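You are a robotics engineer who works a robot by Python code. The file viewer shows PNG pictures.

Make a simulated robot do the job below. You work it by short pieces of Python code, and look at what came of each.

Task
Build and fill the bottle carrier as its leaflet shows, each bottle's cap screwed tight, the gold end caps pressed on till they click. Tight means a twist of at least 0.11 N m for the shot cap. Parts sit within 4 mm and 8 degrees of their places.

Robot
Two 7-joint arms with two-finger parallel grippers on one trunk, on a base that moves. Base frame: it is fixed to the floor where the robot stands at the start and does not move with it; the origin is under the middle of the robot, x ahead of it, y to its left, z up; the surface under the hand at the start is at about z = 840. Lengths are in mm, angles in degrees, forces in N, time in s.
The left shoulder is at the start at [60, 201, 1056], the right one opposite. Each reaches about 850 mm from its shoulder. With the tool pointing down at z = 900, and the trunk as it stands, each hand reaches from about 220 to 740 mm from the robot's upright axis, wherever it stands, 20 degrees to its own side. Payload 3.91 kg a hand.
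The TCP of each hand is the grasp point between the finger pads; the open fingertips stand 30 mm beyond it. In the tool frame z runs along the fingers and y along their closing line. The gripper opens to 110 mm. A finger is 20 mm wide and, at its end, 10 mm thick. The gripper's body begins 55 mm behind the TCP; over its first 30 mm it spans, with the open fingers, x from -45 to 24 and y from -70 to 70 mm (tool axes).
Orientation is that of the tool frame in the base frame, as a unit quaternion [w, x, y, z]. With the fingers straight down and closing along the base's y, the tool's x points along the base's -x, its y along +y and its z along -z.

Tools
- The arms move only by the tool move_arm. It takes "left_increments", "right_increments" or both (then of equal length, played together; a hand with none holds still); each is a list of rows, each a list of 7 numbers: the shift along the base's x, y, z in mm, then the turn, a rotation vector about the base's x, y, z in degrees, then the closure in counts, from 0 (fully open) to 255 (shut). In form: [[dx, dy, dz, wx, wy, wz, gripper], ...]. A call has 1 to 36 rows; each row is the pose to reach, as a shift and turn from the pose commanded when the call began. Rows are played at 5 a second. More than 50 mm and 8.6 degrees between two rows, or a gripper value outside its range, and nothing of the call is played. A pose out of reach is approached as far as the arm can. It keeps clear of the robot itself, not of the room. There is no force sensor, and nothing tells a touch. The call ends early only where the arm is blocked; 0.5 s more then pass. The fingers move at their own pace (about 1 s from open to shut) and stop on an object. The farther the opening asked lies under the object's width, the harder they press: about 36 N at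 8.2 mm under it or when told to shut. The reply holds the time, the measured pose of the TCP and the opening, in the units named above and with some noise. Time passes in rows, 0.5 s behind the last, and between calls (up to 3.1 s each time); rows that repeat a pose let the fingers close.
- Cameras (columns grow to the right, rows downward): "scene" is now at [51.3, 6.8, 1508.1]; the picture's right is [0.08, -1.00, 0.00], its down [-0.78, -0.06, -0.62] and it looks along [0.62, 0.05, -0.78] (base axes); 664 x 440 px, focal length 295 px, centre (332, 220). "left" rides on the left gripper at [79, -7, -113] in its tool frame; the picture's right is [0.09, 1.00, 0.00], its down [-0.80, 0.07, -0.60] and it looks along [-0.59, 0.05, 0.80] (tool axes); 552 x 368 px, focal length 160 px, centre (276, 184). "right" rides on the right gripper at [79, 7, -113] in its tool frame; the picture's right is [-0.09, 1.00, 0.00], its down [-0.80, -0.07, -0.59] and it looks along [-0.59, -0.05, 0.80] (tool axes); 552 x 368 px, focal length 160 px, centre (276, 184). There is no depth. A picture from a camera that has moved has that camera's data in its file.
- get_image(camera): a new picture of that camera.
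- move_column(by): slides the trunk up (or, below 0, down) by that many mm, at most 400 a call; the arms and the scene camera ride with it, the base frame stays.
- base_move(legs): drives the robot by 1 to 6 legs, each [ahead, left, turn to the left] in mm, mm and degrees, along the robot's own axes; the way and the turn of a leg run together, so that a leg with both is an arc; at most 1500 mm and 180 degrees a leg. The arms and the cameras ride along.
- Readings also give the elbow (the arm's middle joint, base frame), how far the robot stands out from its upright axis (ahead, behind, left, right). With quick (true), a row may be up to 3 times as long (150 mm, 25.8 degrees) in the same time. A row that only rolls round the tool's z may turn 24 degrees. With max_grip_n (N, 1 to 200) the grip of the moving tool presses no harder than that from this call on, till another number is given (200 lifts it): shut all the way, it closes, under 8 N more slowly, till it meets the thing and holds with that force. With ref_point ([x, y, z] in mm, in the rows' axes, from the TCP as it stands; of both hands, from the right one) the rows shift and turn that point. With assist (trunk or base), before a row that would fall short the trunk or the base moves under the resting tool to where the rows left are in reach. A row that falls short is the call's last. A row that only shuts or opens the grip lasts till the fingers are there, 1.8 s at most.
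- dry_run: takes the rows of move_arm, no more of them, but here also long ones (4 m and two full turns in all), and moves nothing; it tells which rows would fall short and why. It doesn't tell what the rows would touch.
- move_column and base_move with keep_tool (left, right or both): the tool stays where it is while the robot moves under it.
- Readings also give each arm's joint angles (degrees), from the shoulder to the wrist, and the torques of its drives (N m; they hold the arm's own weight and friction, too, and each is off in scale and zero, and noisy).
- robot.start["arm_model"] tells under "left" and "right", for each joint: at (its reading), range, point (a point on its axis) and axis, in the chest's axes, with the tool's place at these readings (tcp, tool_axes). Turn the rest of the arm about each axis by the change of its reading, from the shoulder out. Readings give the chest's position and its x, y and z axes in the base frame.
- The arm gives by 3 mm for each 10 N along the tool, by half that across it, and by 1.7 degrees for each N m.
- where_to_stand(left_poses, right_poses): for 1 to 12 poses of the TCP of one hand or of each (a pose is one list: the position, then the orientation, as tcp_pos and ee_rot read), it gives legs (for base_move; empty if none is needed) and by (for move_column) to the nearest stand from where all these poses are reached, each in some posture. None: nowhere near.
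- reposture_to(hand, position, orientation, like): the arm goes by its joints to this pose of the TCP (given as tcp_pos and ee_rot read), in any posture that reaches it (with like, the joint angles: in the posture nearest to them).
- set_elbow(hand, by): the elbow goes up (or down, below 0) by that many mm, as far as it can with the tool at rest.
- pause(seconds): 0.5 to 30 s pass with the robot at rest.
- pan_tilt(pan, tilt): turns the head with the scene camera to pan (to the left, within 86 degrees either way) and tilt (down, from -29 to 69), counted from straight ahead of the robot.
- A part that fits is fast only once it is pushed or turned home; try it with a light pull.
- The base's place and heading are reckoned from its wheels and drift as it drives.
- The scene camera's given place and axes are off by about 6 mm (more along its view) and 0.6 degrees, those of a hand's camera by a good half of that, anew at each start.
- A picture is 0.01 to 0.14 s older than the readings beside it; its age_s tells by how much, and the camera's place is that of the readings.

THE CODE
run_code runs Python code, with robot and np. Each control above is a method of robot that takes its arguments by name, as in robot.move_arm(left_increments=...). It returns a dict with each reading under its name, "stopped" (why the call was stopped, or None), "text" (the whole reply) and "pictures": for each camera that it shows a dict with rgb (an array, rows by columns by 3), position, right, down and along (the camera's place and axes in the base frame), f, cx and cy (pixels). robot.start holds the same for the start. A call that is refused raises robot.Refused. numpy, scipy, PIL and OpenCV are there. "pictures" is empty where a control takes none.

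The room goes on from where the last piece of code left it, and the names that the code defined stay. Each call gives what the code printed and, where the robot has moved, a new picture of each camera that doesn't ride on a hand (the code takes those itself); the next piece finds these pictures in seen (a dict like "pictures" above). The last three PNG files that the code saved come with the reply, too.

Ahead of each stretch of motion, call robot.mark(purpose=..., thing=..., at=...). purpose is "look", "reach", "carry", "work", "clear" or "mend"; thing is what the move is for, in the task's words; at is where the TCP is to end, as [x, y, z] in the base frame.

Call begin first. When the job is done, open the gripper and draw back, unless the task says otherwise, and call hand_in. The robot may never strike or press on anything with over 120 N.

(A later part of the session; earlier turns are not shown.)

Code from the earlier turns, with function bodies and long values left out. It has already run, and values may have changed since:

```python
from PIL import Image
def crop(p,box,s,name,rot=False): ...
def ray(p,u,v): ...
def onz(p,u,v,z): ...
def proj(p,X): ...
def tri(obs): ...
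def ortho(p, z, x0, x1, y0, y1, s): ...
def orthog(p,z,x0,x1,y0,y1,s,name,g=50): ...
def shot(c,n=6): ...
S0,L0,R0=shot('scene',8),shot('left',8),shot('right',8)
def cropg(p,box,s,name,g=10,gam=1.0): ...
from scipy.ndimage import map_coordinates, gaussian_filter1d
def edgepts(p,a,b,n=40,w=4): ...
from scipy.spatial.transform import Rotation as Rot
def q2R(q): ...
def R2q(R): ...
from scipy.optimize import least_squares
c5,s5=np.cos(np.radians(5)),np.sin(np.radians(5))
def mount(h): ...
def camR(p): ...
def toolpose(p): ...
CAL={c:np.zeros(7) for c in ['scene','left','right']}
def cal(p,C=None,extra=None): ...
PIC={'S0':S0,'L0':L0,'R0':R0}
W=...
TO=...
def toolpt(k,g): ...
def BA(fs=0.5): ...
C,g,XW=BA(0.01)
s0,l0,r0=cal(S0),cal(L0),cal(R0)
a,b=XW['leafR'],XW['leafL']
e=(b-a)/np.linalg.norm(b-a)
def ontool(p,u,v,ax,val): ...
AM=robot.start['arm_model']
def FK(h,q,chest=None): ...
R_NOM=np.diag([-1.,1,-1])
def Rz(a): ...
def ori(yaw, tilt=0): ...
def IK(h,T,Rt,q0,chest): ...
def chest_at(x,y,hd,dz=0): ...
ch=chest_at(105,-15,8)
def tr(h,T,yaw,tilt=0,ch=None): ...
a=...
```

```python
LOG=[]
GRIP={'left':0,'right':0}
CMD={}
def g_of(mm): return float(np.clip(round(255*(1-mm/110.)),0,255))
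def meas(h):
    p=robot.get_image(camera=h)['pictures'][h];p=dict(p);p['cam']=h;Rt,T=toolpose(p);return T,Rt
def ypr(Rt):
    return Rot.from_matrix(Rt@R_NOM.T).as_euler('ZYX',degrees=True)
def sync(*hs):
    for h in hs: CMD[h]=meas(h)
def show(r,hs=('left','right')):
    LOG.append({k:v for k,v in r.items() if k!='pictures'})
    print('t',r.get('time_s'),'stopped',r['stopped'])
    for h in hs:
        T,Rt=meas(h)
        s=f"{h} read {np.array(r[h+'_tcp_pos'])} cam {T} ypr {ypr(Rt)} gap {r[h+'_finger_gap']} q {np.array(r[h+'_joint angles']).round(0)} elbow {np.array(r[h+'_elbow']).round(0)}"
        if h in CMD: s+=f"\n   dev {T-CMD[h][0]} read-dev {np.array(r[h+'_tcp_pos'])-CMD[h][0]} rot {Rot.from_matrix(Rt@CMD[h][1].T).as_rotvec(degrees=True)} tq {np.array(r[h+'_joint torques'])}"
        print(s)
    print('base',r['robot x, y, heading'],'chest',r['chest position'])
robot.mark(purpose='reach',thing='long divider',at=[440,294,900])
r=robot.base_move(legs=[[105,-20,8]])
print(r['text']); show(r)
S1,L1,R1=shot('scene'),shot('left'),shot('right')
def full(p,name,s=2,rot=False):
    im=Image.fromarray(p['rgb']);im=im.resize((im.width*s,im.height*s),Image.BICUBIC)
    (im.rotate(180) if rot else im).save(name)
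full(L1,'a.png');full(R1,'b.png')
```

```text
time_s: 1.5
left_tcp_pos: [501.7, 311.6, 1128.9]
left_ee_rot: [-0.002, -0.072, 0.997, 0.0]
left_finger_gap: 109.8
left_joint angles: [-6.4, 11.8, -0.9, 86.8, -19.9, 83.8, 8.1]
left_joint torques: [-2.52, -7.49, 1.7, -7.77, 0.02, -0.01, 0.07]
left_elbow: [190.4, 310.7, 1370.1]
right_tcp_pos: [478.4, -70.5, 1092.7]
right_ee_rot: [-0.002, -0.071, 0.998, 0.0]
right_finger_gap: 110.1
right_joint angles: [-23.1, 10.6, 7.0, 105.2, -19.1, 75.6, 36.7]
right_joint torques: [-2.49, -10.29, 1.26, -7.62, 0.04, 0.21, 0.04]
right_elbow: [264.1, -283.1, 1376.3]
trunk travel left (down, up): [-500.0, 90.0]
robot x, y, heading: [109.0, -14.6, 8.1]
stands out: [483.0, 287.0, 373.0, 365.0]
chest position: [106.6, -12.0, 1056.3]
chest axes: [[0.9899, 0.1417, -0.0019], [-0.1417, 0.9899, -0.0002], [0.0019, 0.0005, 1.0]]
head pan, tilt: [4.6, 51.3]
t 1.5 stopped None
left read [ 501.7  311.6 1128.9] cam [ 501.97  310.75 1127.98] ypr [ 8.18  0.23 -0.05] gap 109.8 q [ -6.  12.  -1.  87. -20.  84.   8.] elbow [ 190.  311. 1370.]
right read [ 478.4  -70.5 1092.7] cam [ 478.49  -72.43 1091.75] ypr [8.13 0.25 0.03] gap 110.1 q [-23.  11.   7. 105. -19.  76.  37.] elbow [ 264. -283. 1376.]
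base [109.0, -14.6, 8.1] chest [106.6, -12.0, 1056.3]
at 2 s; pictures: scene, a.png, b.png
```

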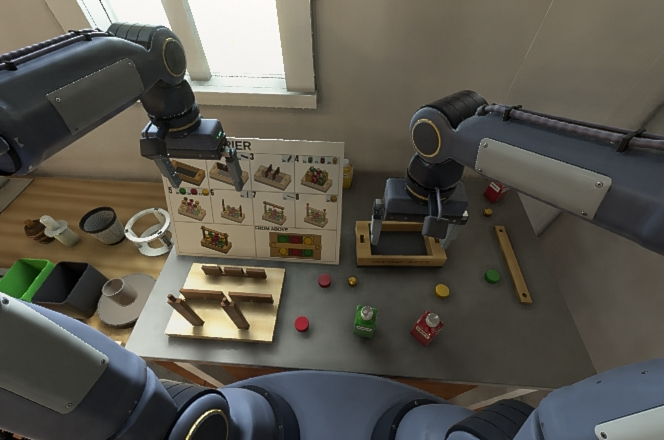

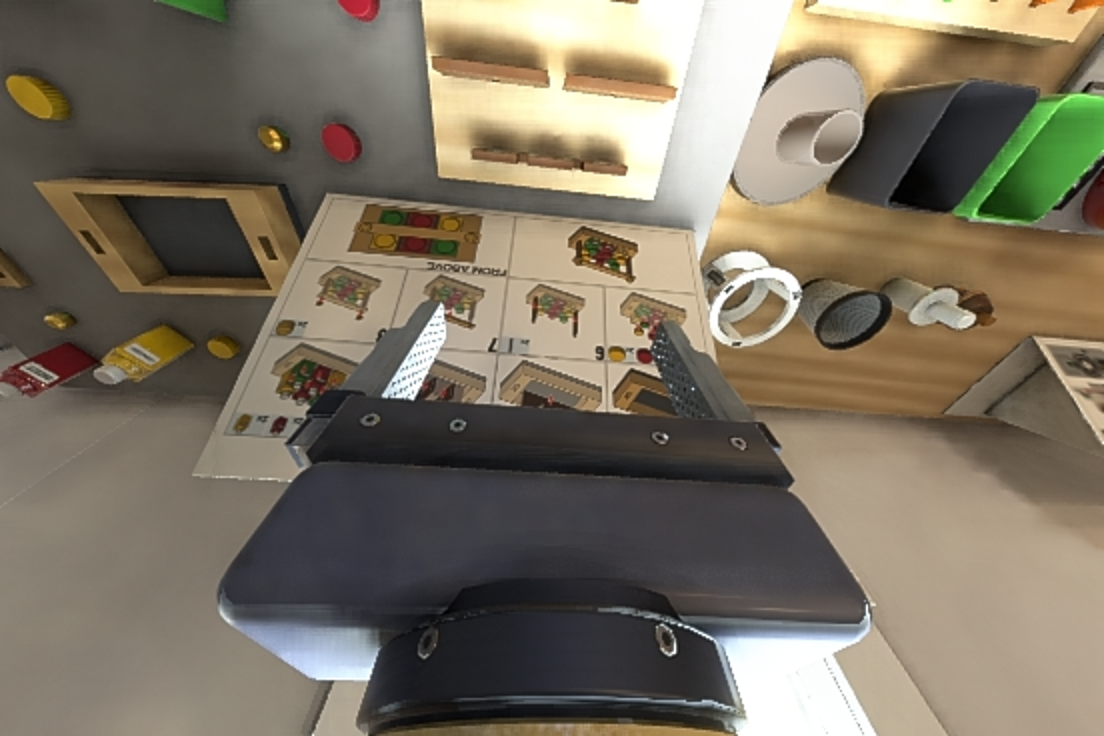

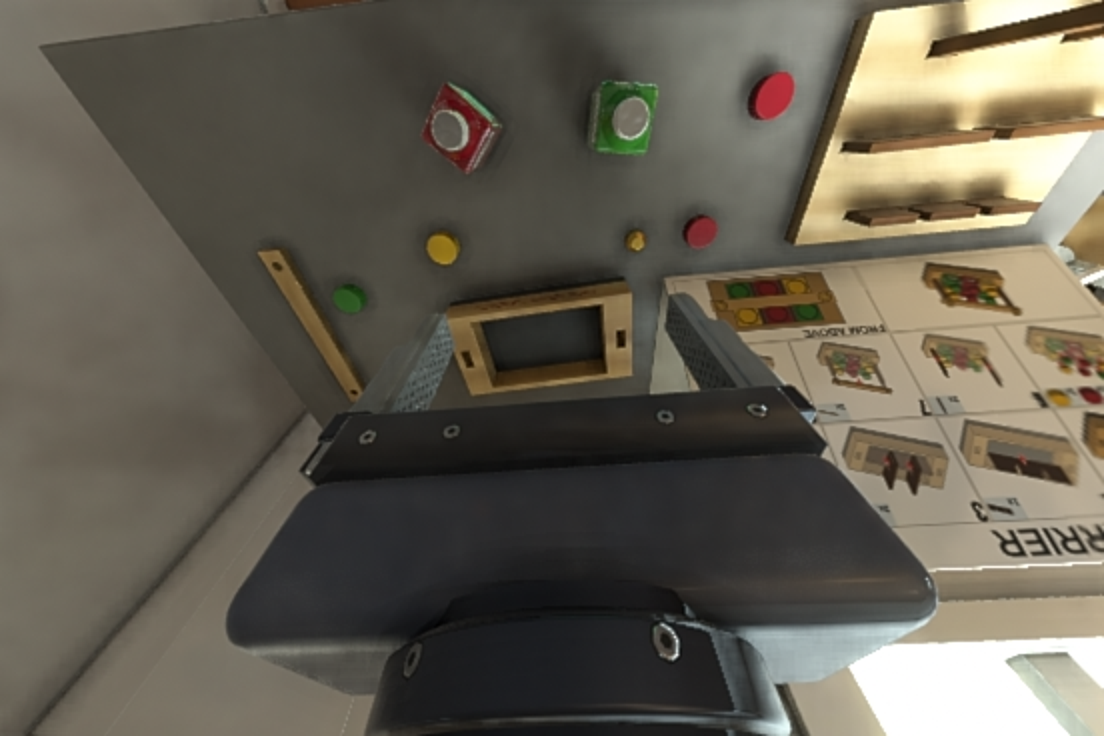

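```python
src = r'''
import numpy as np, cv2
PAR={}; PRI={}
def par(n,v,sd=None):
    PAR[n]=float(v)
    if sd is not None: PRI[n]=(float(v),sd)
def camP(p,P):
    c=p['cam'];q=dict(position=np.array(p['position'],float),cx=p['cx'],cy=p['cy'],f=p['f'])
    Rc=p.get('Rc'); 
    if Rc is None: Rc=p['Rc']=camR(p)
    d=[P[f'{c}{i}'] for i in range(6)]
    pos=q['position']+Rc@d[:3];Rc=Rc@Rot.from_rotvec(d[3:],degrees=True).as_matrix()
    st=p.get('stand')
    if f'st{st}x' in P:
        A=Rz(P[f'st{st}h']);o=np.array([500.,0,0]);pos=A@(pos-o)+o+[P[f'st{st}x'],P[f'st{st}y'],0];Rc=A@Rc
    q.update(position=pos,right=Rc[:,0],down=Rc[:,1],along=Rc[:,2]);return q
def rect(Rm,t,x0,x1,y0,y1,z):
    c=np.array([[x0,y0,z],[x1,y0,z],[x1,y1,z],[x0,y1,z]],float)@Rm.T+t
    return [(c[i],c[(i+1)%4]) for i in range(4)]
def verts(Rm,t,x0,x1,y0,y1,z0,z1):
    return [(Rm@[x,y,z0]+t,Rm@[x,y,z1]+t) for x in (x0,x1) for y in (y0,y1)]
def circ(Rm,t,r,z,n=20):
    a=np.linspace(0,2*np.pi,n+1);r=r/np.cos(np.pi/n)**(2/3);c=np.stack([r*np.cos(a),r*np.sin(a),np.full(n+1,z)],1)@Rm.T+t
    return [(c[i],c[i+1]) for i in range(n)]
def hits(o,X,box,eps=0.6):
    Rm,t,lo,hi=box;lo=np.array(lo)+eps;hi=np.array(hi)-eps
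    a=Rm.T@(o-t);b=(X-t)@Rm;d=b-a;d[np.abs(d)<1e-9]=1e-9
    t0=(lo-a)/d;t1=(hi-a)/d;tn=np.minimum(t0,t1).max(1);tf=np.maximum(t0,t1).min(1)
    return (tn<tf)&(tn<1)&(tf>0)
def handboxes(Rt,T,gap):
    g=gap/2;B=[(Rt,T,(-46,-57,-100),(24.5,57,-52)),(Rt,T,(-46,-55,-250),(27,55,-80))]
    for s in (-1,1):
        for (th,z0,z1,w) in [(11.5,0,31.5,11.5),(17,-60,8,12)]:
            y=sorted([s*(g-1.2),s*(g+th)]);B.append((Rt,T,(-w,y[0],z0),(w,y[1],z1)))
    return B
def samples(p,P,models,step=1.5,extra=()):
    q=camP(p,P);out=[];boxes=list(p.get('occ',[]))+list(extra);S={}
    for n,m in models.items():
        s,b=m(P,p);S[n]=s;boxes+=b
    H,Wd=p['rgb'].shape[:2]
    for n,s in S.items():
        if n in p.get('skip',()): continue
        for i,(a,b) in enumerate(s):
            if min((a-q['position'])@q['along'],(b-q['position'])@q['along'])<20: continue
            ua,ub=proj(q,a),proj(q,b);l=np.linalg.norm(ub-ua)
            if l<0.3: continue
            k=max(1,int(l/step));k=min(k,40);ts=(np.arange(k)+.5)/k
            if l>6: ts=(1.5+ts*(l-3))/l
            X=a+ts[:,None]*(b-a);ok=np.ones(k,bool)
            for bx in boxes: ok&=~hits(q['position'],X,bx)
            uv=proj(q,X);ok&=(uv[:,0]>3)&(uv[:,0]<Wd-3)&(uv[:,1]>3)&(uv[:,1]<H-3)
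            if 'mask' in p:
                ok&=p['mask'][np.clip(uv[:,1].astype(int),0,H-1),np.clip(uv[:,0].astype(int),0,Wd-1)]==0
            tt=(ub-ua)/l
            for j in np.nonzero(ok)[0]: out.append((n,i,ts[j],uv[j],np.array([-tt[1],tt[0]])))
    return out
def findedges(p,sm,w,thr):
    if not sm: return []
    uv=np.array([s[3] for s in sm]);nn=np.array([s[4] for s in sm]);tt=nn[:,::-1]*[1,-1]
    ss=np.arange(-w-1.5,w+1.51,.1);pr=0
    for dt in (-.7,0,.7):
        Q=uv[:,None]+dt*tt[:,None]+ss[None,:,None]*nn[:,None]
        pr=pr+cv2.remap(p['f32'],(Q[...,0]-.5).astype(np.float32),(Q[...,1]-.5).astype(np.float32),cv2.INTER_CUBIC)/3
    G=np.linalg.norm(gaussian_filter1d(pr,3,axis=1,order=1),axis=2)*10
    pk=(G[:,1:-1]>=G[:,:-2])&(G[:,1:-1]>G[:,2:]);s_=ss[1:-1];G=G[:,1:-1]
    sc=np.where(pk&(np.abs(s_)<=w)&(G>thr),np.sqrt(G)*np.exp(-.5*(s_/w)**2*1.5),0)
    i=sc.argmax(1);ok=sc.max(1)>0
    return [(s[0],s[1],s[2],s[3]+s_[k]*s[4],s[4],min(1,G[j,k]/25)) for j,(s,k) in enumerate(zip(sm,i)) if ok[j]]
def fit(pics,models,free,ws=(3,2,1.2,1.0),thr=5,extra_res=None,verbose=True,sig=0.5):
    free=list(free)
    for w in ws:
        data=[]
        for p in pics:
            e=findedges(p,samples(p,PAR,models),w,thr);d={}
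            for n in models:
                en=[a for a in e if a[0]==n]
                if en: d[n]=[np.array([a[k] for a in en]) for k in range(1,6)]
            data.append(d)
        def res(x,parts=False):
            P=dict(PAR);P.update(zip(free,x));r=[];lab=[];cache={}
            for p,d in zip(pics,data):
                q=camP(p,P)
                for n,(i,ts,uv,nn,wt) in d.items():
                    if n in cache: s=cache[n]
                    else:
                        s=np.array(models[n](P,p)[0])
                        if not getattr(models[n],'perpic',False): cache[n]=s
                    X=s[i,0]+ts[:,None]*(s[i,1]-s[i,0]);e=((proj(q,X)-uv)*nn).sum(1)
                    r.append(e*np.sqrt(wt)/sig);lab.append((p.get('name'),n,len(e),round(float(np.median(np.abs(e))),2)))
            if parts: return lab
            r=np.concatenate(r) if r else np.zeros(0);c=0.4*w/sig
            r=np.sign(r)*c*np.sqrt(np.log1p((r/c)**2))
            pr=[(P[k]-PRI[k][0])/PRI[k][1] for k in free if k in PRI]+[(P[k]-PAR[k])/30 for k in free]
            return np.concatenate([r,pr]+([extra_res(P)] if extra_res else []))
        s=least_squares(res,[PAR[k] for k in free],method='lm',max_nfev=12*(len(free)+1),diff_step=1e-6)
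        PAR.update(zip(free,map(float,s.x)))
    try: sd=np.sqrt(np.diag(np.linalg.inv(s.jac.T@s.jac)))
    except Exception: sd=np.zeros(len(free))
    if verbose:
        print(', '.join(f'{k}={PAR[k]:.2f}({e:.2f})' for k,e in zip(free,sd)));print(res(s.x,True))
def overlay(p,models,name,s=5,box=None,gam=1.0,pad=10):
    sm=samples(p,PAR,models);uv=np.array([a[3] for a in sm]);H,Wd=p['rgb'].shape[:2]
    if box is None: box=(max(0,int(uv[:,0].min())-pad),max(0,int(uv[:,1].min())-pad),min(Wd,int(uv[:,0].max())+pad),min(H,int(uv[:,1].max())+pad))
    s=min(s,1500//(box[2]-box[0]),1300//(box[3]-box[1]))
    a=(255*(p['rgb']/255.)**gam).astype(np.uint8)
    im=np.array(Image.fromarray(a).crop(box).resize(((box[2]-box[0])*s,(box[3]-box[1])*s),Image.BICUBIC))
    for u,v in uv: cv2.circle(im,(int((u-box[0])*s),int((v-box[1])*s)),1,(0,255,255),-1)
    if name: Image.fromarray(im).save(name)
    return im
'''
exec(src)
for c in CAL:
    for i in range(6): par(f'{c}{i}',CAL[c][i])
for k in 'xyh': par('st0'+k,0,5 if k!='h' else 1)
def prep(p,name,stand,gaps=None):
    p['name']=name;p['stand']=stand;PIC[name]=p
    if p['cam']!='scene':
        Rt,T=toolpose(p);p['Rt'],p['T']=Rt,T;p['gap']=gaps;p['occ']=handboxes(Rt,T,gaps)
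    else:
        p['occ']=[]
        for (Rt,T,gp) in gaps: p['occ']+=handboxes(Rt,T,gp)+[(Rt,T,(40,-35,-200),(110,35,-85)),(Rt,T,(-55,-55,-260),(55,55,-100))]
    return p
for n,p,st in [('L0',L0,0),('R0',R0,0),('L1',L1,1),('R1',R1,1)]: prep(p,n,st,110)
prep(S0,'S0',0,[(L0['Rt'],L0['T'],110),(R0['Rt'],R0['T'],110)]);prep(S1,'S1',1,[(L1['Rt'],L1['T'],110),(R1['Rt'],R1['T'],110)])
for k,v in dict(tx=612.2,ty=-77,th=11.8,tz=886.5,tLo=216,tWo=112,tLi=150,tWi=95,tm=93.5,tml=24.5,tmw=10.5,tfl=846,tzb=846).items(): par(k,v)
def tray(P,p=None):
    A=Rz(P['th']);t=np.array([P['tx'],P['ty'],0]);a,b,c,d,z=P['tWo']/2,P['tLo']/2,P['tWi']/2,P['tLi']/2,P['tz']
    s=rect(A,t,-a,a,-b,b,z)+rect(A,t,-c,c,-d,d,z)+rect(A,t,-c,c,-d,d,P['tfl'])+verts(A,t,-a,a,-b,b,P['tzb'],z)+rect(A,t,-a,a,-b,b,P['tzb'])
    for sg in (-1,1): s+=rect(A,t,-P['tml']/2,P['tml']/2,sg*P['tm']-P['tmw']/2,sg*P['tm']+P['tmw']/2,z)
    return s,[(A,t,(-a,-b,835),(-c,b,z)),(A,t,(c,-b,835),(a,b,z)),(A,t,(-a,-b,835),(a,-d,z)),(A,t,(-a,d,835),(a,b,z))]
for k,v in dict(rx=383.9,ry=287.3,rh=8.4,rz=857.5,rL=231,rW=170).items(): par(k,v)
def rack(P,p=None):
    A=Rz(P['rh']);t=np.array([P['rx'],P['ry'],0]);a,b=P['rW']/2,P['rL']/2
    return rect(A,t,-a,a,-b,b,P['rz']),[(A,t,(-a,-b,835),(a,b,P['rz']))]
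for k,v in dict(lx=443.5,ly=294.9,lh=8.4,dz=889.5,lL=146,dt=8,lsp=25.5,lsw=10,c1x=391.7,c1y=233.5,c2x=376,c2y=338,cL=93,p1x=331.8,p1y=228.8,p2x=317,p2y=327.9,pz=985,pw=24,pt=14,pinz=1002,pinr=4).items(): par(k,v)
def longd(P,p=None):
    A=Rz(P['lh']);t=np.array([P['lx'],P['ly'],0]);a=P['dt']/2;e=[-P['lL']/2,-P['lsp']-P['lsw']/2,-P['lsp']+P['lsw']/2,P['lsp']-P['lsw']/2,P['lsp']+P['lsw']/2,P['lL']/2];s=[];b=[]
    for i in (0,2,4): s+=rect(A,t,-a,a,e[i],e[i+1],P['dz']);b.append((A,t,(-a,e[i],840),(a,e[i+1],P['dz'])))
    s+=verts(A,t,-a,a,e[0],e[5],P['rz'],P['dz'])+rect(A,t,-a,a,e[0],e[5],P['rz']);b.append((A,t,(-a,e[0],840),(a,e[5],866)))
    return s,b
def mkcross(n):
    def f(P,p=None):
        A=Rz(P['rh']);t=np.array([P[n+'x'],P[n+'y'],0]);a,b=P['dt']/2,P['cL']/2
        return rect(A,t,-a,a,-b,b,P['dz'])+verts(A,t,-a,a,-b,b,P['rz'],P['dz'])+rect(A,t,-a,a,-b,b,P['rz']),[(A,t,(-a,-b,840),(a,b,P['dz']))]
    return f
def mkpost(n):
    def f(P,p=None):
        A=Rz(P['rh']);t=np.array([P[n+'x'],P[n+'y'],0]);a,b=P['pt']/2,P['pw']/2;r=P['pinr']
        return rect(A,t,-a,a,-b,b,P['pz'])+verts(A,t,-a,a,-b,b,P['rz'],P['pz'])+rect(A,t,-a,a,-b,b,P['rz'])+circ(A,t,r,P['pinz'],10),[(A,t,(-a,-b,840),(a,b,P['pz'])),(A,t,(-r,-r,840),(r,r,P['pinz']))]
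    return f
M=dict(tray=tray,rack=rack,long=longd,c1=mkcross('c1'),c2=mkcross('c2'),p1=mkpost('p1'),p2=mkpost('p2'))
overlay(S1,M,'a.png');overlay(L1,M,'b.png');overlay(R1,M,'c.png')
```

```text
at 2 s; pictures: a.png, b.png, c.png
```

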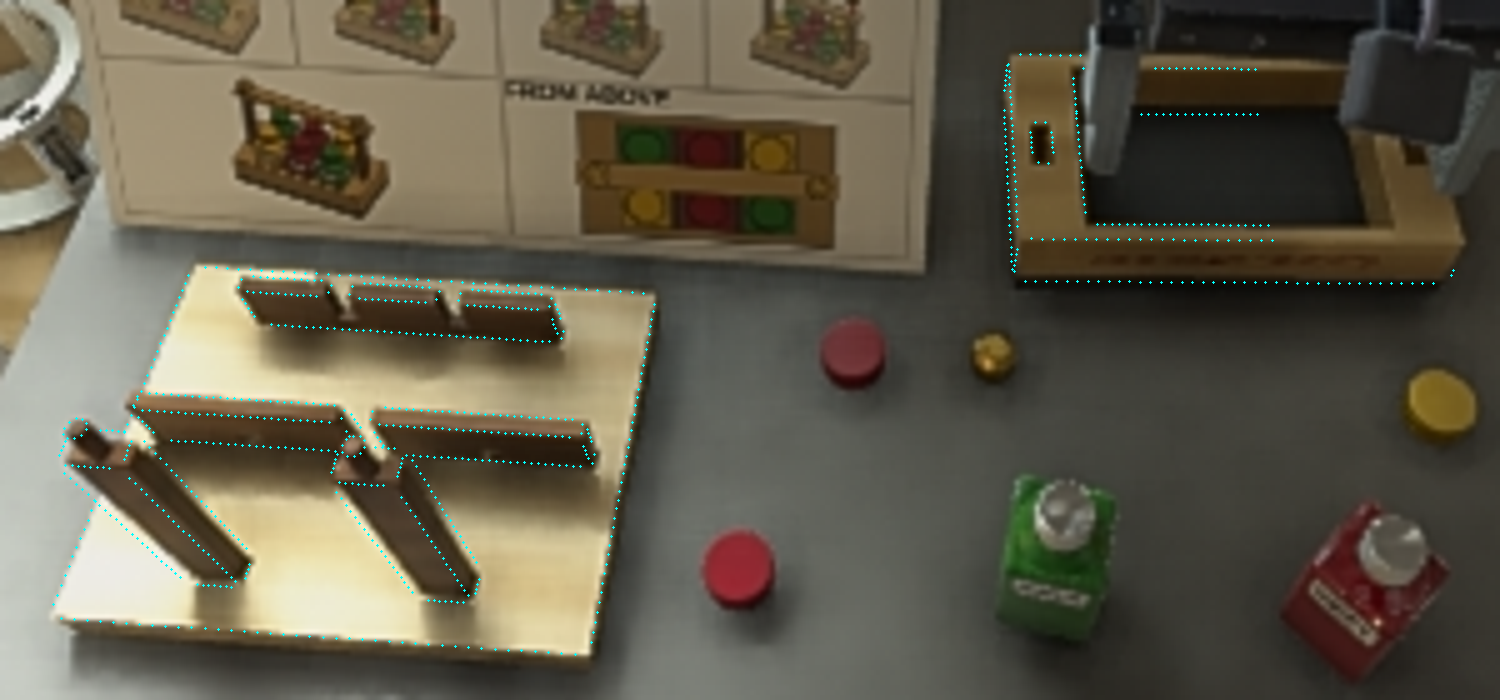

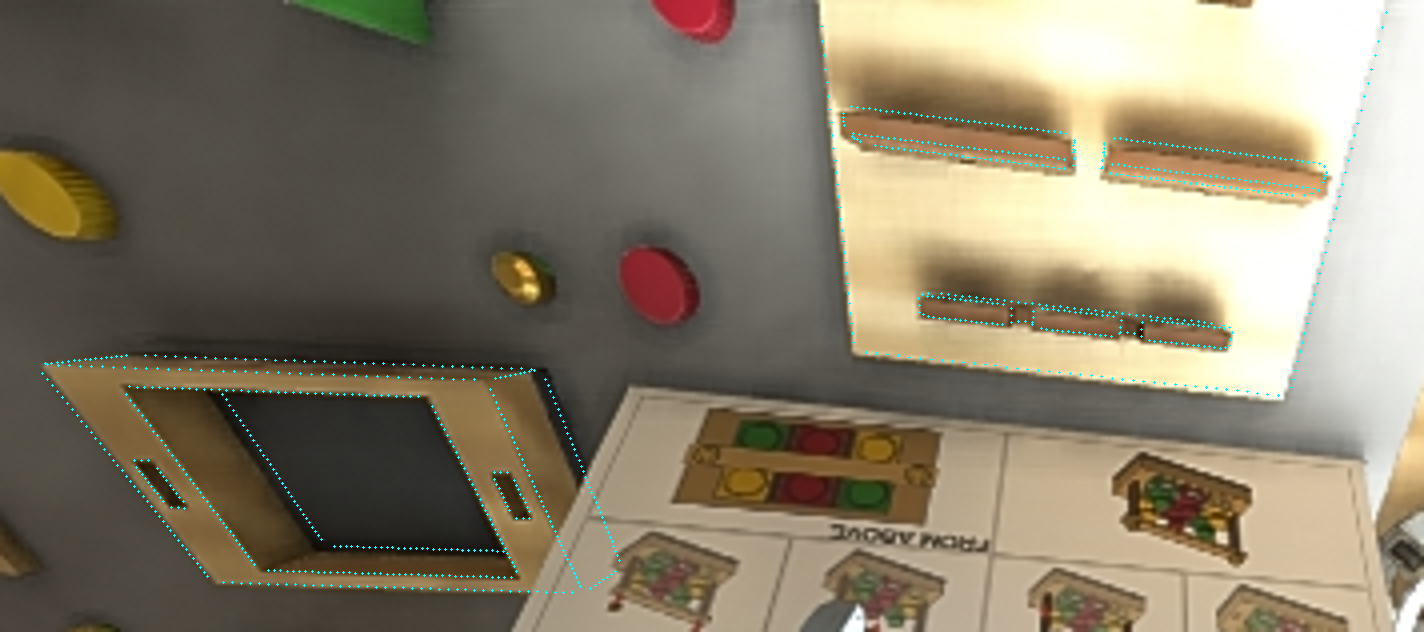

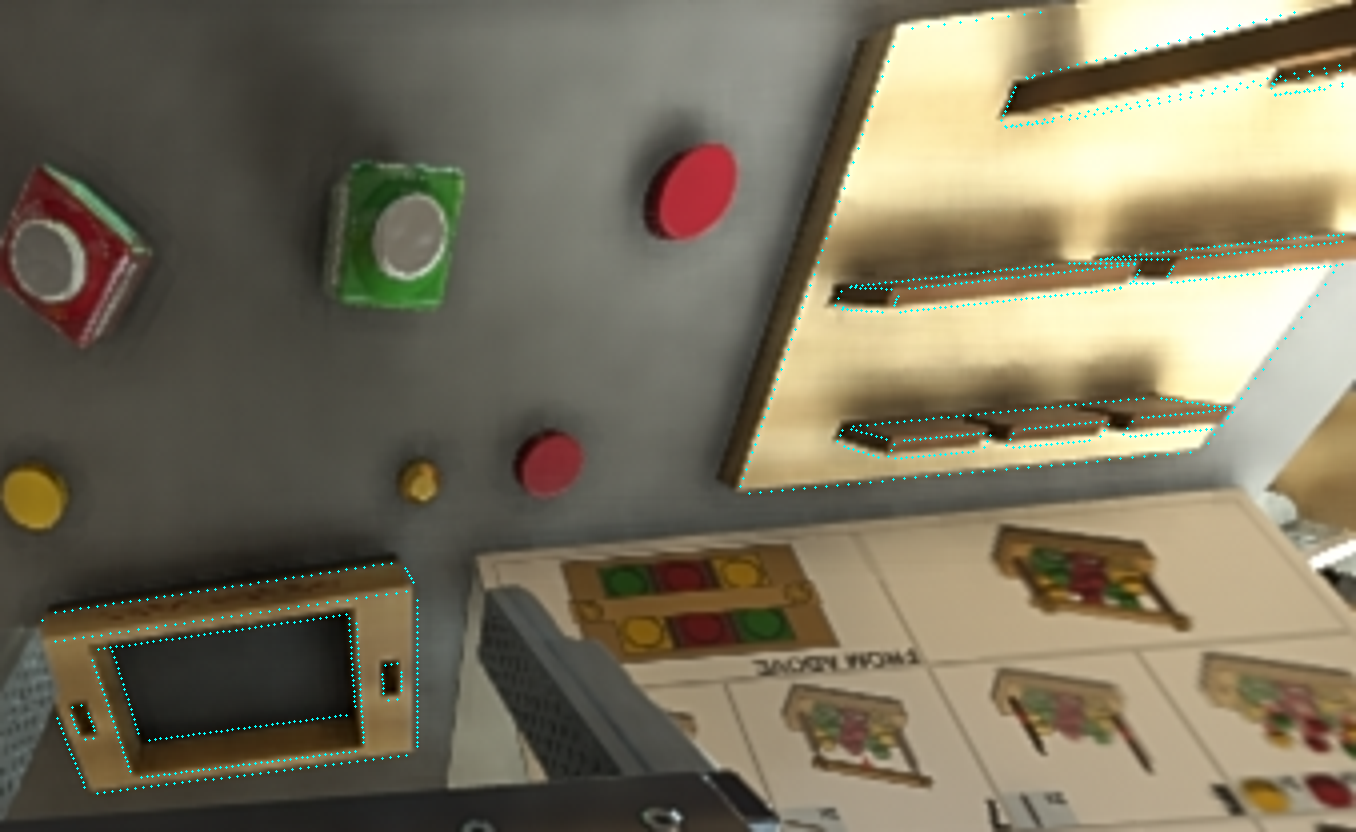

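```python
for k,v in dict(fx=499.8,fy=267.7,fz=845.5,fh=8.25,fa=29,fW=417,fH=300,tzb=851,tfl=851,pt=10,pw=22,dt=7).items(): par(k,v)
def leafR(P): return Rz(P['fh'])@Rot.from_euler('y',P['fa'],degrees=True).as_matrix(),np.array([P['fx'],P['fy'],P['fz']])
def leaf(P,p=None):
    A,t=leafR(P);w,h=P['fW']/2,P['fH'];c=np.array([[0,-w,0],[0,w,0],[0,w,h],[0,-w,h]])@A.T+t
    return [(c[i],c[(i+1)%4]) for i in range(4)],[(A,t,(-.3,-w,0),(5,w,h))]
M['leaf']=leaf
for i,v in enumerate(g): par(f'g{i}',v)
for i,(m,s) in enumerate(zip([24,23,43,-62,9.5,55,30.],[2,20,20,20,1,0.3,0.5])): PRI[f'g{i}']=(m,s)
for c,sd in [('scene',[4,4,12,.5,.5,.5]),('left',[2,2,4,.3,.3,.3]),('right',[2,2,4,.3,.3,.3])]:
    for i in range(6): PRI[f'{c}{i}']=(0,sd[i])
def toolres(P):
    gg=[P[f'g{i}'] for i in range(7)];r=[]
    Q={k:camP(dict(PIC[k],stand=None),P) for k in ('S0','L0','R0')}
    for k,h,t,uv in TO:
        p=L0 if h=='left' else R0;e=proj(Q[k],p['T']+p['Rt']@toolpt(t,gg))-uv;r.append(e/(.15 if t[0]=='s' else .3)/(2 if k=='S0' else 1))
    return np.concatenate(r)
CAMP=[f'{c}{i}' for c in CAL for i in range(6)]+[f'g{i}' for i in range(7)]
GEO='tx ty th tz tLo tWo tLi tWi tm tml tmw tfl tzb rx ry rh rz rL rW lx ly lh dz lL dt lsp lsw c1x c1y c2x c2y cL p1x p1y p2x p2y pz pw pt pinz pinr fx fy fz fh fa fW fH'.split()
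import time;t0=time.time()
for p in (S0,L0,R0,S1,L1,R1): p['Rc']=camR(p)
fit([S0,L0,R0,S1,L1,R1],M,GEO+CAMP+['st0x','st0y','st0h'],ws=(2,1.2,0.9),extra_res=toolres)
print(time.time()-t0)
overlay(S1,M,'a.png',box=(160,215,460,345));overlay(L1,M,'b.png',box=(10,10,350,155));overlay(R1,M,'c.png',box=(215,0,552,205))
```

```text
tx=609.87(0.50), ty=-77.57(0.20), th=11.65(0.06), tz=885.31(0.94), tLo=211.76(0.26), tWo=112.68(0.19), tLi=148.83(0.22), tWi=96.19(0.18), tm=92.95(0.16), tml=24.63(0.49), tmw=10.29(0.29), tfl=852.20(0.98), tzb=851.30(0.98), rx=382.67(0.42), ry=286.77(0.21), rh=8.27(0.05), rz=856.72(0.91), rL=230.76(0.21), rW=170.44(0.20), lx=440.97(0.42), ly=294.07(0.25), lh=8.21(0.07), dz=890.50(0.90), lL=147.11(0.43), dt=6.61(0.06), lsp=26.38(0.27), lsw=9.01(0.54), c1x=390.00(0.41), c1y=232.04(0.25), c2x=374.15(0.42), c2y=340.14(0.29), cL=94.44(0.30), p1x=330.50(0.40), p1y=228.36(0.22), p2x=315.86(0.41), p2y=326.70(0.24), pz=983.42(0.92), pw=22.48(0.16), pt=8.88(0.09), pinz=1004.92(0.96), pinr=3.13(0.14), fx=500.07(0.46), fy=268.42(0.28), fz=842.55(0.98), fh=8.28(0.06), fa=29.72(0.13), fW=419.32(0.47), fH=300.99(0.37), scene0=3.42(0.52), scene1=-0.35(0.57), scene2=14.53(0.87), scene3=-0.55(0.04), scene4=0.44(0.05), scene5=0.51(0.03), left0=-0.42(0.09), left1=0.79(0.33), left2=-4.49(0.86), left3=0.36(0.04), left4=0.20(0.03), left5=-0.16(0.03), right0=-3.36(0.07), right1=3.11(0.33), right2=-0.35(0.85), right3=0.15(0.04), right4=0.26(0.03), right5=0.11(0.03), g0=22.14(0.44), g1=25.26(0.10), g2=45.96(0.18), g3=-62.13(0.83), g4=9.52(0.13), g5=55.08(0.26), g6=30.04(0.48), st0x=-0.26(0.11), st0y=-0.76(0.11), st0h=0.04(0.02)
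[('S0', 'tray', 202, 0.11), ('S0', 'rack', 153, 0.15), ('S0', 'long', 126, 0.24), ('S0', 'c1', 75, 0.27), ('S0', 'c2', 80, 0.32), ('S0', 'p1', 83, 0.21), ('S0', 'p2', 97, 0.19), ('S0', 'leaf', 121, 0.14), ('L0', 'tray', 388, 0.1), ('L0', 'rack', 154, 0.29), ('L0', 'long', 133, 0.26), ('L0', 'c1', 92, 0.16), ('L0', 'c2', 104, 0.17), ('L0', 'p1', 65, 0.43), ('L0', 'p2', 97, 0.16), ('L0', 'leaf', 73, 0.12), ('R0', 'tray', 91, 0.65), ('R0', 'rack', 123, 0.27), ('R0', 'long', 164, 0.15), ('R0', 'c1', 145, 0.14), ('R0', 'c2', 138, 0.17), ('R0', 'p1', 129, 0.29), ('R0', 'p2', 46, 0.34), ('R0', 'leaf', 46, 0.39), ('S1', 'tray', 210, 0.19), ('S1', 'rack', 152, 0.18), ('S1', 'long', 122, 0.22), ('S1', 'c1', 92, 0.16), ('S1', 'c2', 89, 0.21), ('S1', 'p1', 89, 0.18), ('S1', 'p2', 100, 0.16), ('S1', 'leaf', 127, 0.21), ('L1', 'tray', 489, 0.1), ('L1', 'rack', 103, 0.2), ('L1', 'long', 138, 0.31), ('L1', 'c1', 109, 0.29), ('L1', 'c2', 113, 0.52), ('L1', 'leaf', 99, 0.5), ('R1', 'tray', 381, 0.16), ('R1', 'rack', 105, 0.55), ('R1', 'long', 168, 0.3), ('R1', 'c1', 154, 0.22), ('R1', 'c2', 114, 0.25), ('R1', 'p1', 86, 0.48), ('R1', 'p2', 19, 0.24), ('R1', 'leaf', 60, 0.32)]
49.60678815841675
at 2 s; pictures: a.png, b.png, c.png
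```

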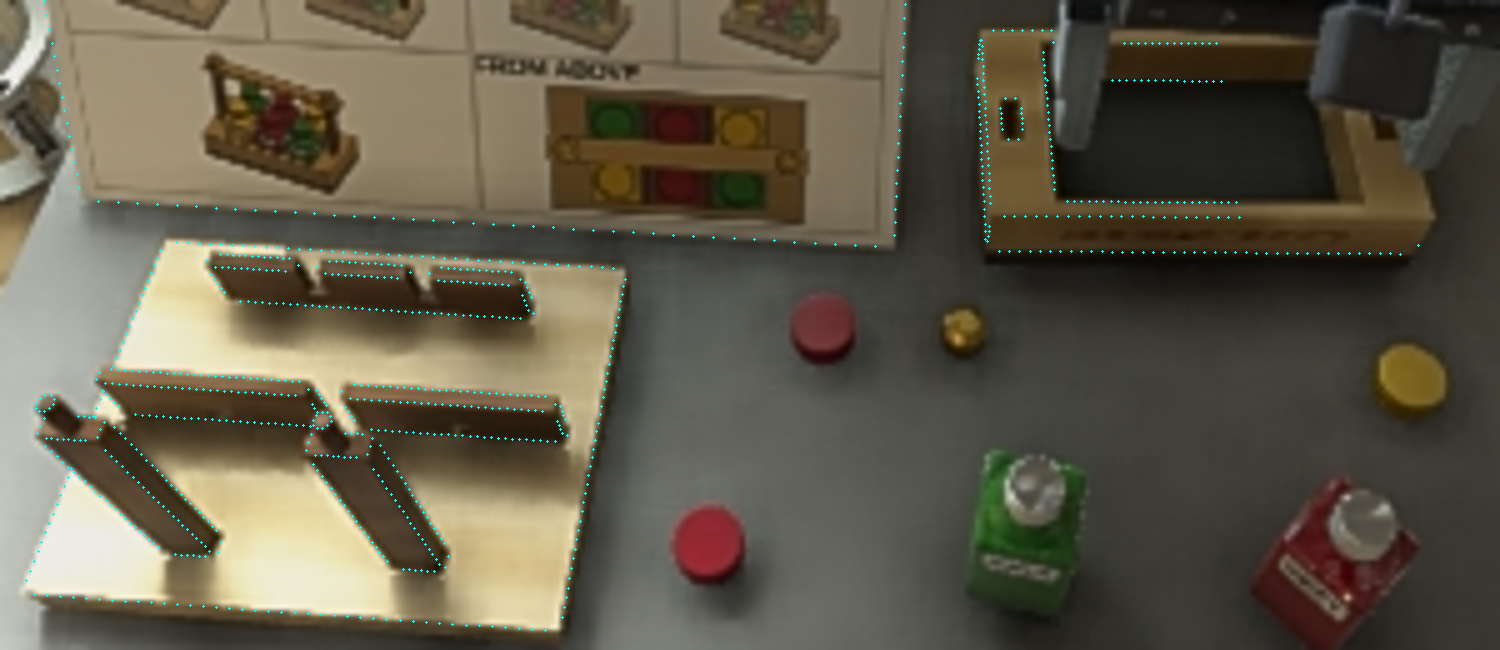

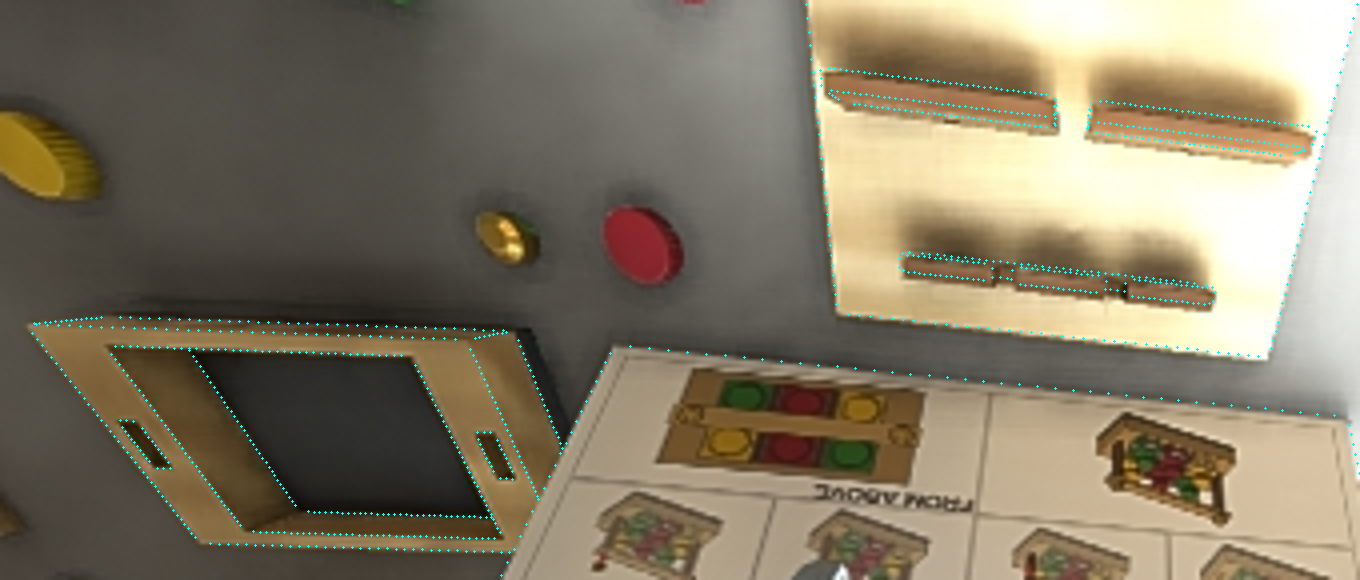

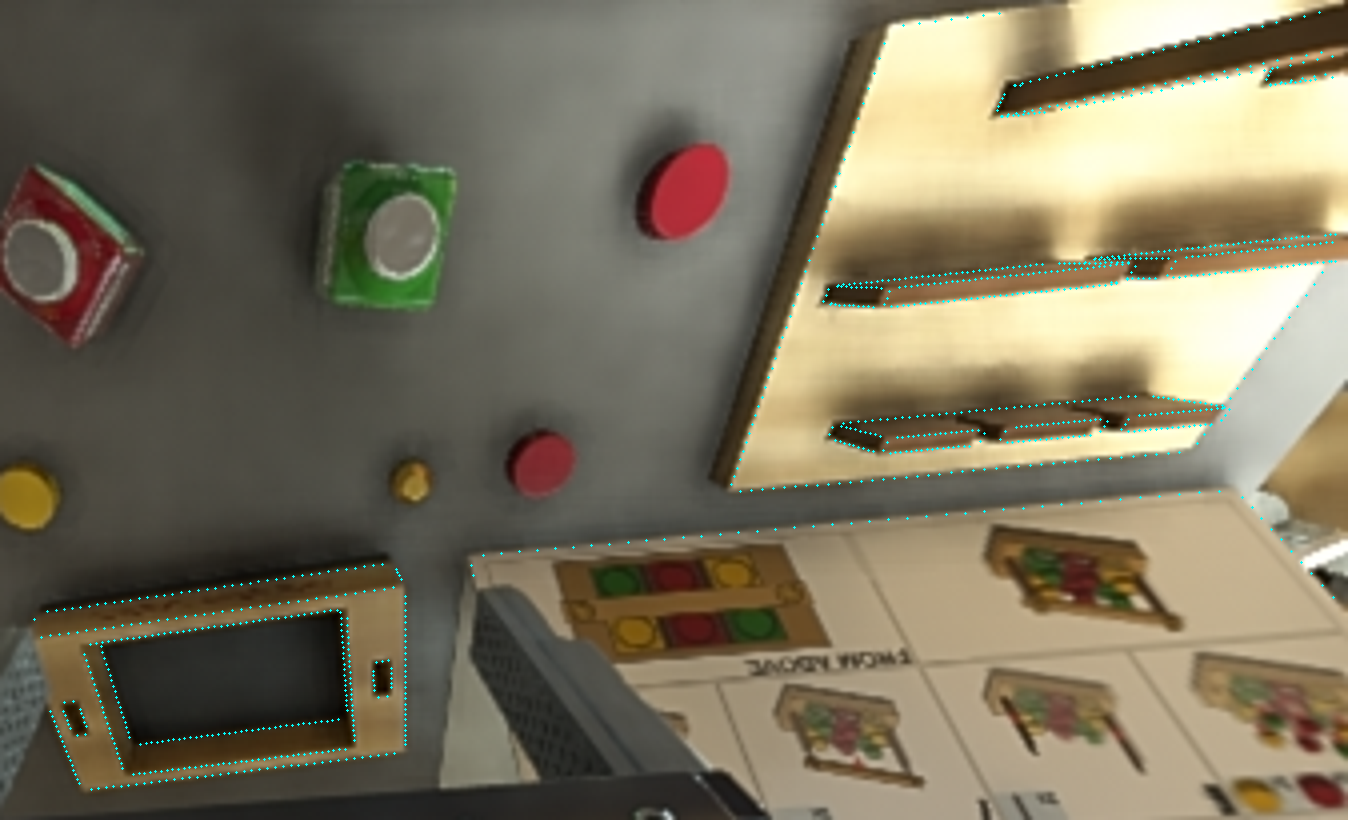

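```python
src2 = r'''
from scipy.spatial.transform import Slerp
def dense(start,g0,wps,blend):
    """waypoints (T,R,grip) -> dense list with rounded corners; returns T, rotvec-free R list, grip"""
    pts=[(np.array(start[0],float),start[1],g0)]+[(np.array(w[0],float),w[1],w[2]) for w in wps]
    Ts=[];Rs=[];Gs=[]
    for a,b in zip(pts[:-1],pts[1:]):
        rv=Rot.from_matrix(b[1]@a[1].T).as_rotvec();n=max(2,int(max(np.linalg.norm(b[0]-a[0]),np.degrees(np.linalg.norm(rv))*2)))
        k=np.arange(n)/n;Ts.append(a[0]+k[:,None]*(b[0]-a[0]));Gs.append(a[2]+k*(b[2]-a[2]))
        Rs.append(Rot.from_rotvec(k[:,None]*rv).as_matrix()@a[1])
    Ts=np.vstack(Ts+[pts[-1][0][None]]);Rs=np.vstack(Rs+[pts[-1][1][None]]);Gs=np.concatenate(Gs+[[pts[-1][2]]])
    if len(wps)>1 and blend>0:
        N=len(Ts);T2=Ts.copy();R2=Rs.copy()
        for i in range(N):
            w=int(min(blend,i,N-1-i))
            if w: T2[i]=Ts[i-w:i+w+1].mean(0);U,_,V=np.linalg.svd(Rs[i-w:i+w+1].mean(0));R2[i]=U@V
        Ts,Rs=T2,R2
    return Ts,Rs,Gs
def plan(h,wps,v=45,w=8.2,blend=20,n=None,ease=1.5):
    T0,R0_=CMD[h];Ts,Rs,Gs=dense((T0,R0_),GRIP[h],wps,blend)
    dT=np.linalg.norm(np.diff(Ts,axis=0),axis=1);dR=np.degrees(np.linalg.norm(Rot.from_matrix(Rs[1:]@Rs[:-1].transpose(0,2,1)).as_rotvec(),axis=1))
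    s=np.r_[0,np.cumsum(np.maximum(np.maximum(dT/v,dR/w),1e-6))];Ltot=s[-1]
    N=max(int(np.ceil(Ltot+ease)),2) if Ltot>0.05 else 1
    if n: N=max(N,n)
    e=min(ease,N/2);t=np.arange(1,N+1.);vm=1/(N-e)
    u=np.where(t<e,vm*t*t/(2*e),np.where(t>N-e,1-vm*(N-t)**2/(2*e),vm*(t-e/2)))
    out=[]
    for x in u*Ltot:
        j=min(np.searchsorted(s,x,side='right')-1,len(s)-2);k=np.clip((x-s[j])/(s[j+1]-s[j]),0,1)
        Rk=Rot.from_rotvec(k*Rot.from_matrix(Rs[j+1]@Rs[j].T).as_rotvec()).as_matrix()@Rs[j]
        out.append((Ts[j]+k*(Ts[j+1]-Ts[j]),Rk,Gs[j]+k*(Gs[j+1]-Gs[j])))
    return out
def torows(h,poses):
    T0,R0_=CMD[h]
    return [[*map(float,T-T0),*map(float,Rot.from_matrix(Rm@R0_.T).as_rotvec(degrees=True)),float(round(g))] for T,Rm,g in poses]
def play(left=None,right=None,dry=False,quiet=False,**kw):
    Ps={h:list(p) for h,p in (('left',left),('right',right)) if p};N=max(len(p) for p in Ps.values())
    for p in Ps.values(): p+=[p[-1]]*(N-len(p))
    if dry:
        r=robot.dry_run(**{h+'_increments':torows(h,p) for h,p in Ps.items()});print(N,'rows',r['text']);return r
    for i in range(0,N,36):
        r=robot.move_arm(**{h+'_increments':torows(h,p[i:i+36]) for h,p in Ps.items()},**kw)
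        for h,p in Ps.items(): l=p[i:i+36][-1];CMD[h]=(np.array(l[0]),l[1]);GRIP[h]=round(l[2])
        if r['stopped']: print(r['text']);break
    global LAST;LAST=r
    if not quiet: show(r,tuple(Ps))
    return r
def hold(h,g,n=1): return [(CMD[h][0],CMD[h][1],g)]*n
def snap(c,name,gap=None,n=5):
    p=shot(c,n)
    if c=='scene':
        gs=[]
        for h in ('left','right'): T,Rt=meas(h);gs.append((Rt,T,LAST[h+'_finger_gap']))
        prep(p,name,STAND,gs)
    else: prep(p,name,STAND,LAST[c+'_finger_gap'] if gap is None else gap)
    p['Rc']=camR(p);return p
'''
exec(src2);STAND=1
sync('left','right');print(CMD['left'][0],CMD['right'][0])
pl=plan('left',[([441,294,940],ori(-81.8),g_of(34))])
pr=plan('right',[([600,-320,1060],ori(12),0)],n=len(pl))
play(pl,pr,dry=True)
robot.mark(purpose='reach',thing='long divider',at=[441,294,900])
r=play(pl,pr)
print(meas('left')[0],meas('right')[0])
```

```text
[ 501.97  310.75 1127.98] [ 478.49  -72.43 1091.75]
13 rows every row is in reach
t 5.8 stopped None
left read [437.3 295.4 941.5] cam [437.03 293.3  941.01] ypr [-81.58   0.08   0.21] gap 34.1 q [  7.  16.   4. 119. -29.  48. -73.] elbow [ 206.  329. 1361.]
   dev [-3.97 -0.7   1.01] read-dev [-3.7  1.4  1.5] rot [ 0.11 -0.2   0.22] tq [-2.43 -7.4   1.68 -5.32  0.05 -0.09  0.03]
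right read [ 599.2 -318.8 1060.7] cam [ 599.54 -320.17 1060.49] ypr [11.56 -0.19 -0.2 ] gap 110.1 q [  6.  16.  -9.  88. -18.  72. -14.] elbow [ 301. -311. 1359.]
   dev [-0.46 -0.17  0.49] read-dev [-0.8  1.2  0.7] rot [-0.15 -0.23 -0.44] tq [ -3.23 -14.88   1.    -7.76  -0.03   0.18   0.03]
base [108.9, -14.7, 8.1] chest [107.9, -10.7, 1055.8]
[437.03 293.3  941.01] [ 599.54 -320.17 1060.49]
at 6 s; pictures: scene
```

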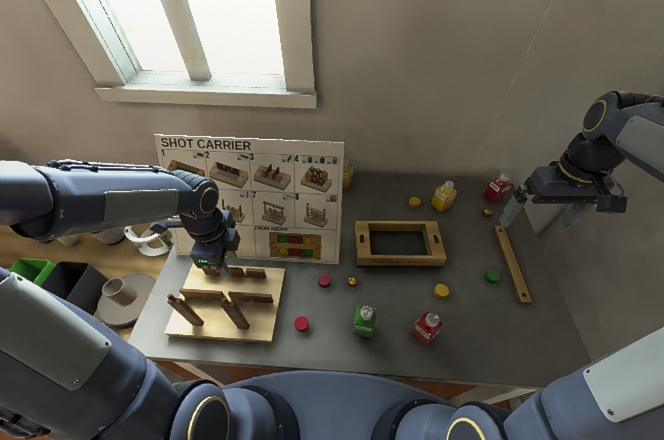

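```python
S2,L2,R2=snap('scene','S2'),snap('left','L2'),snap('right','R2')
print(L2['T'],ypr(L2['Rt']),R2['T'],ypr(R2['Rt']),L2['age_s'])
overlay(L2,M,'a.png',box=(150,0,420,230));full(R2,'b.png');crop(S2,(150,130,360,270),7,'c.png')
```

```text
[437.03 293.3  941.01] [-81.58   0.08   0.21] [ 599.54 -320.17 1060.49] [11.56 -0.19 -0.2 ] 0.018
at 6 s; pictures: a.png, b.png, c.png
```

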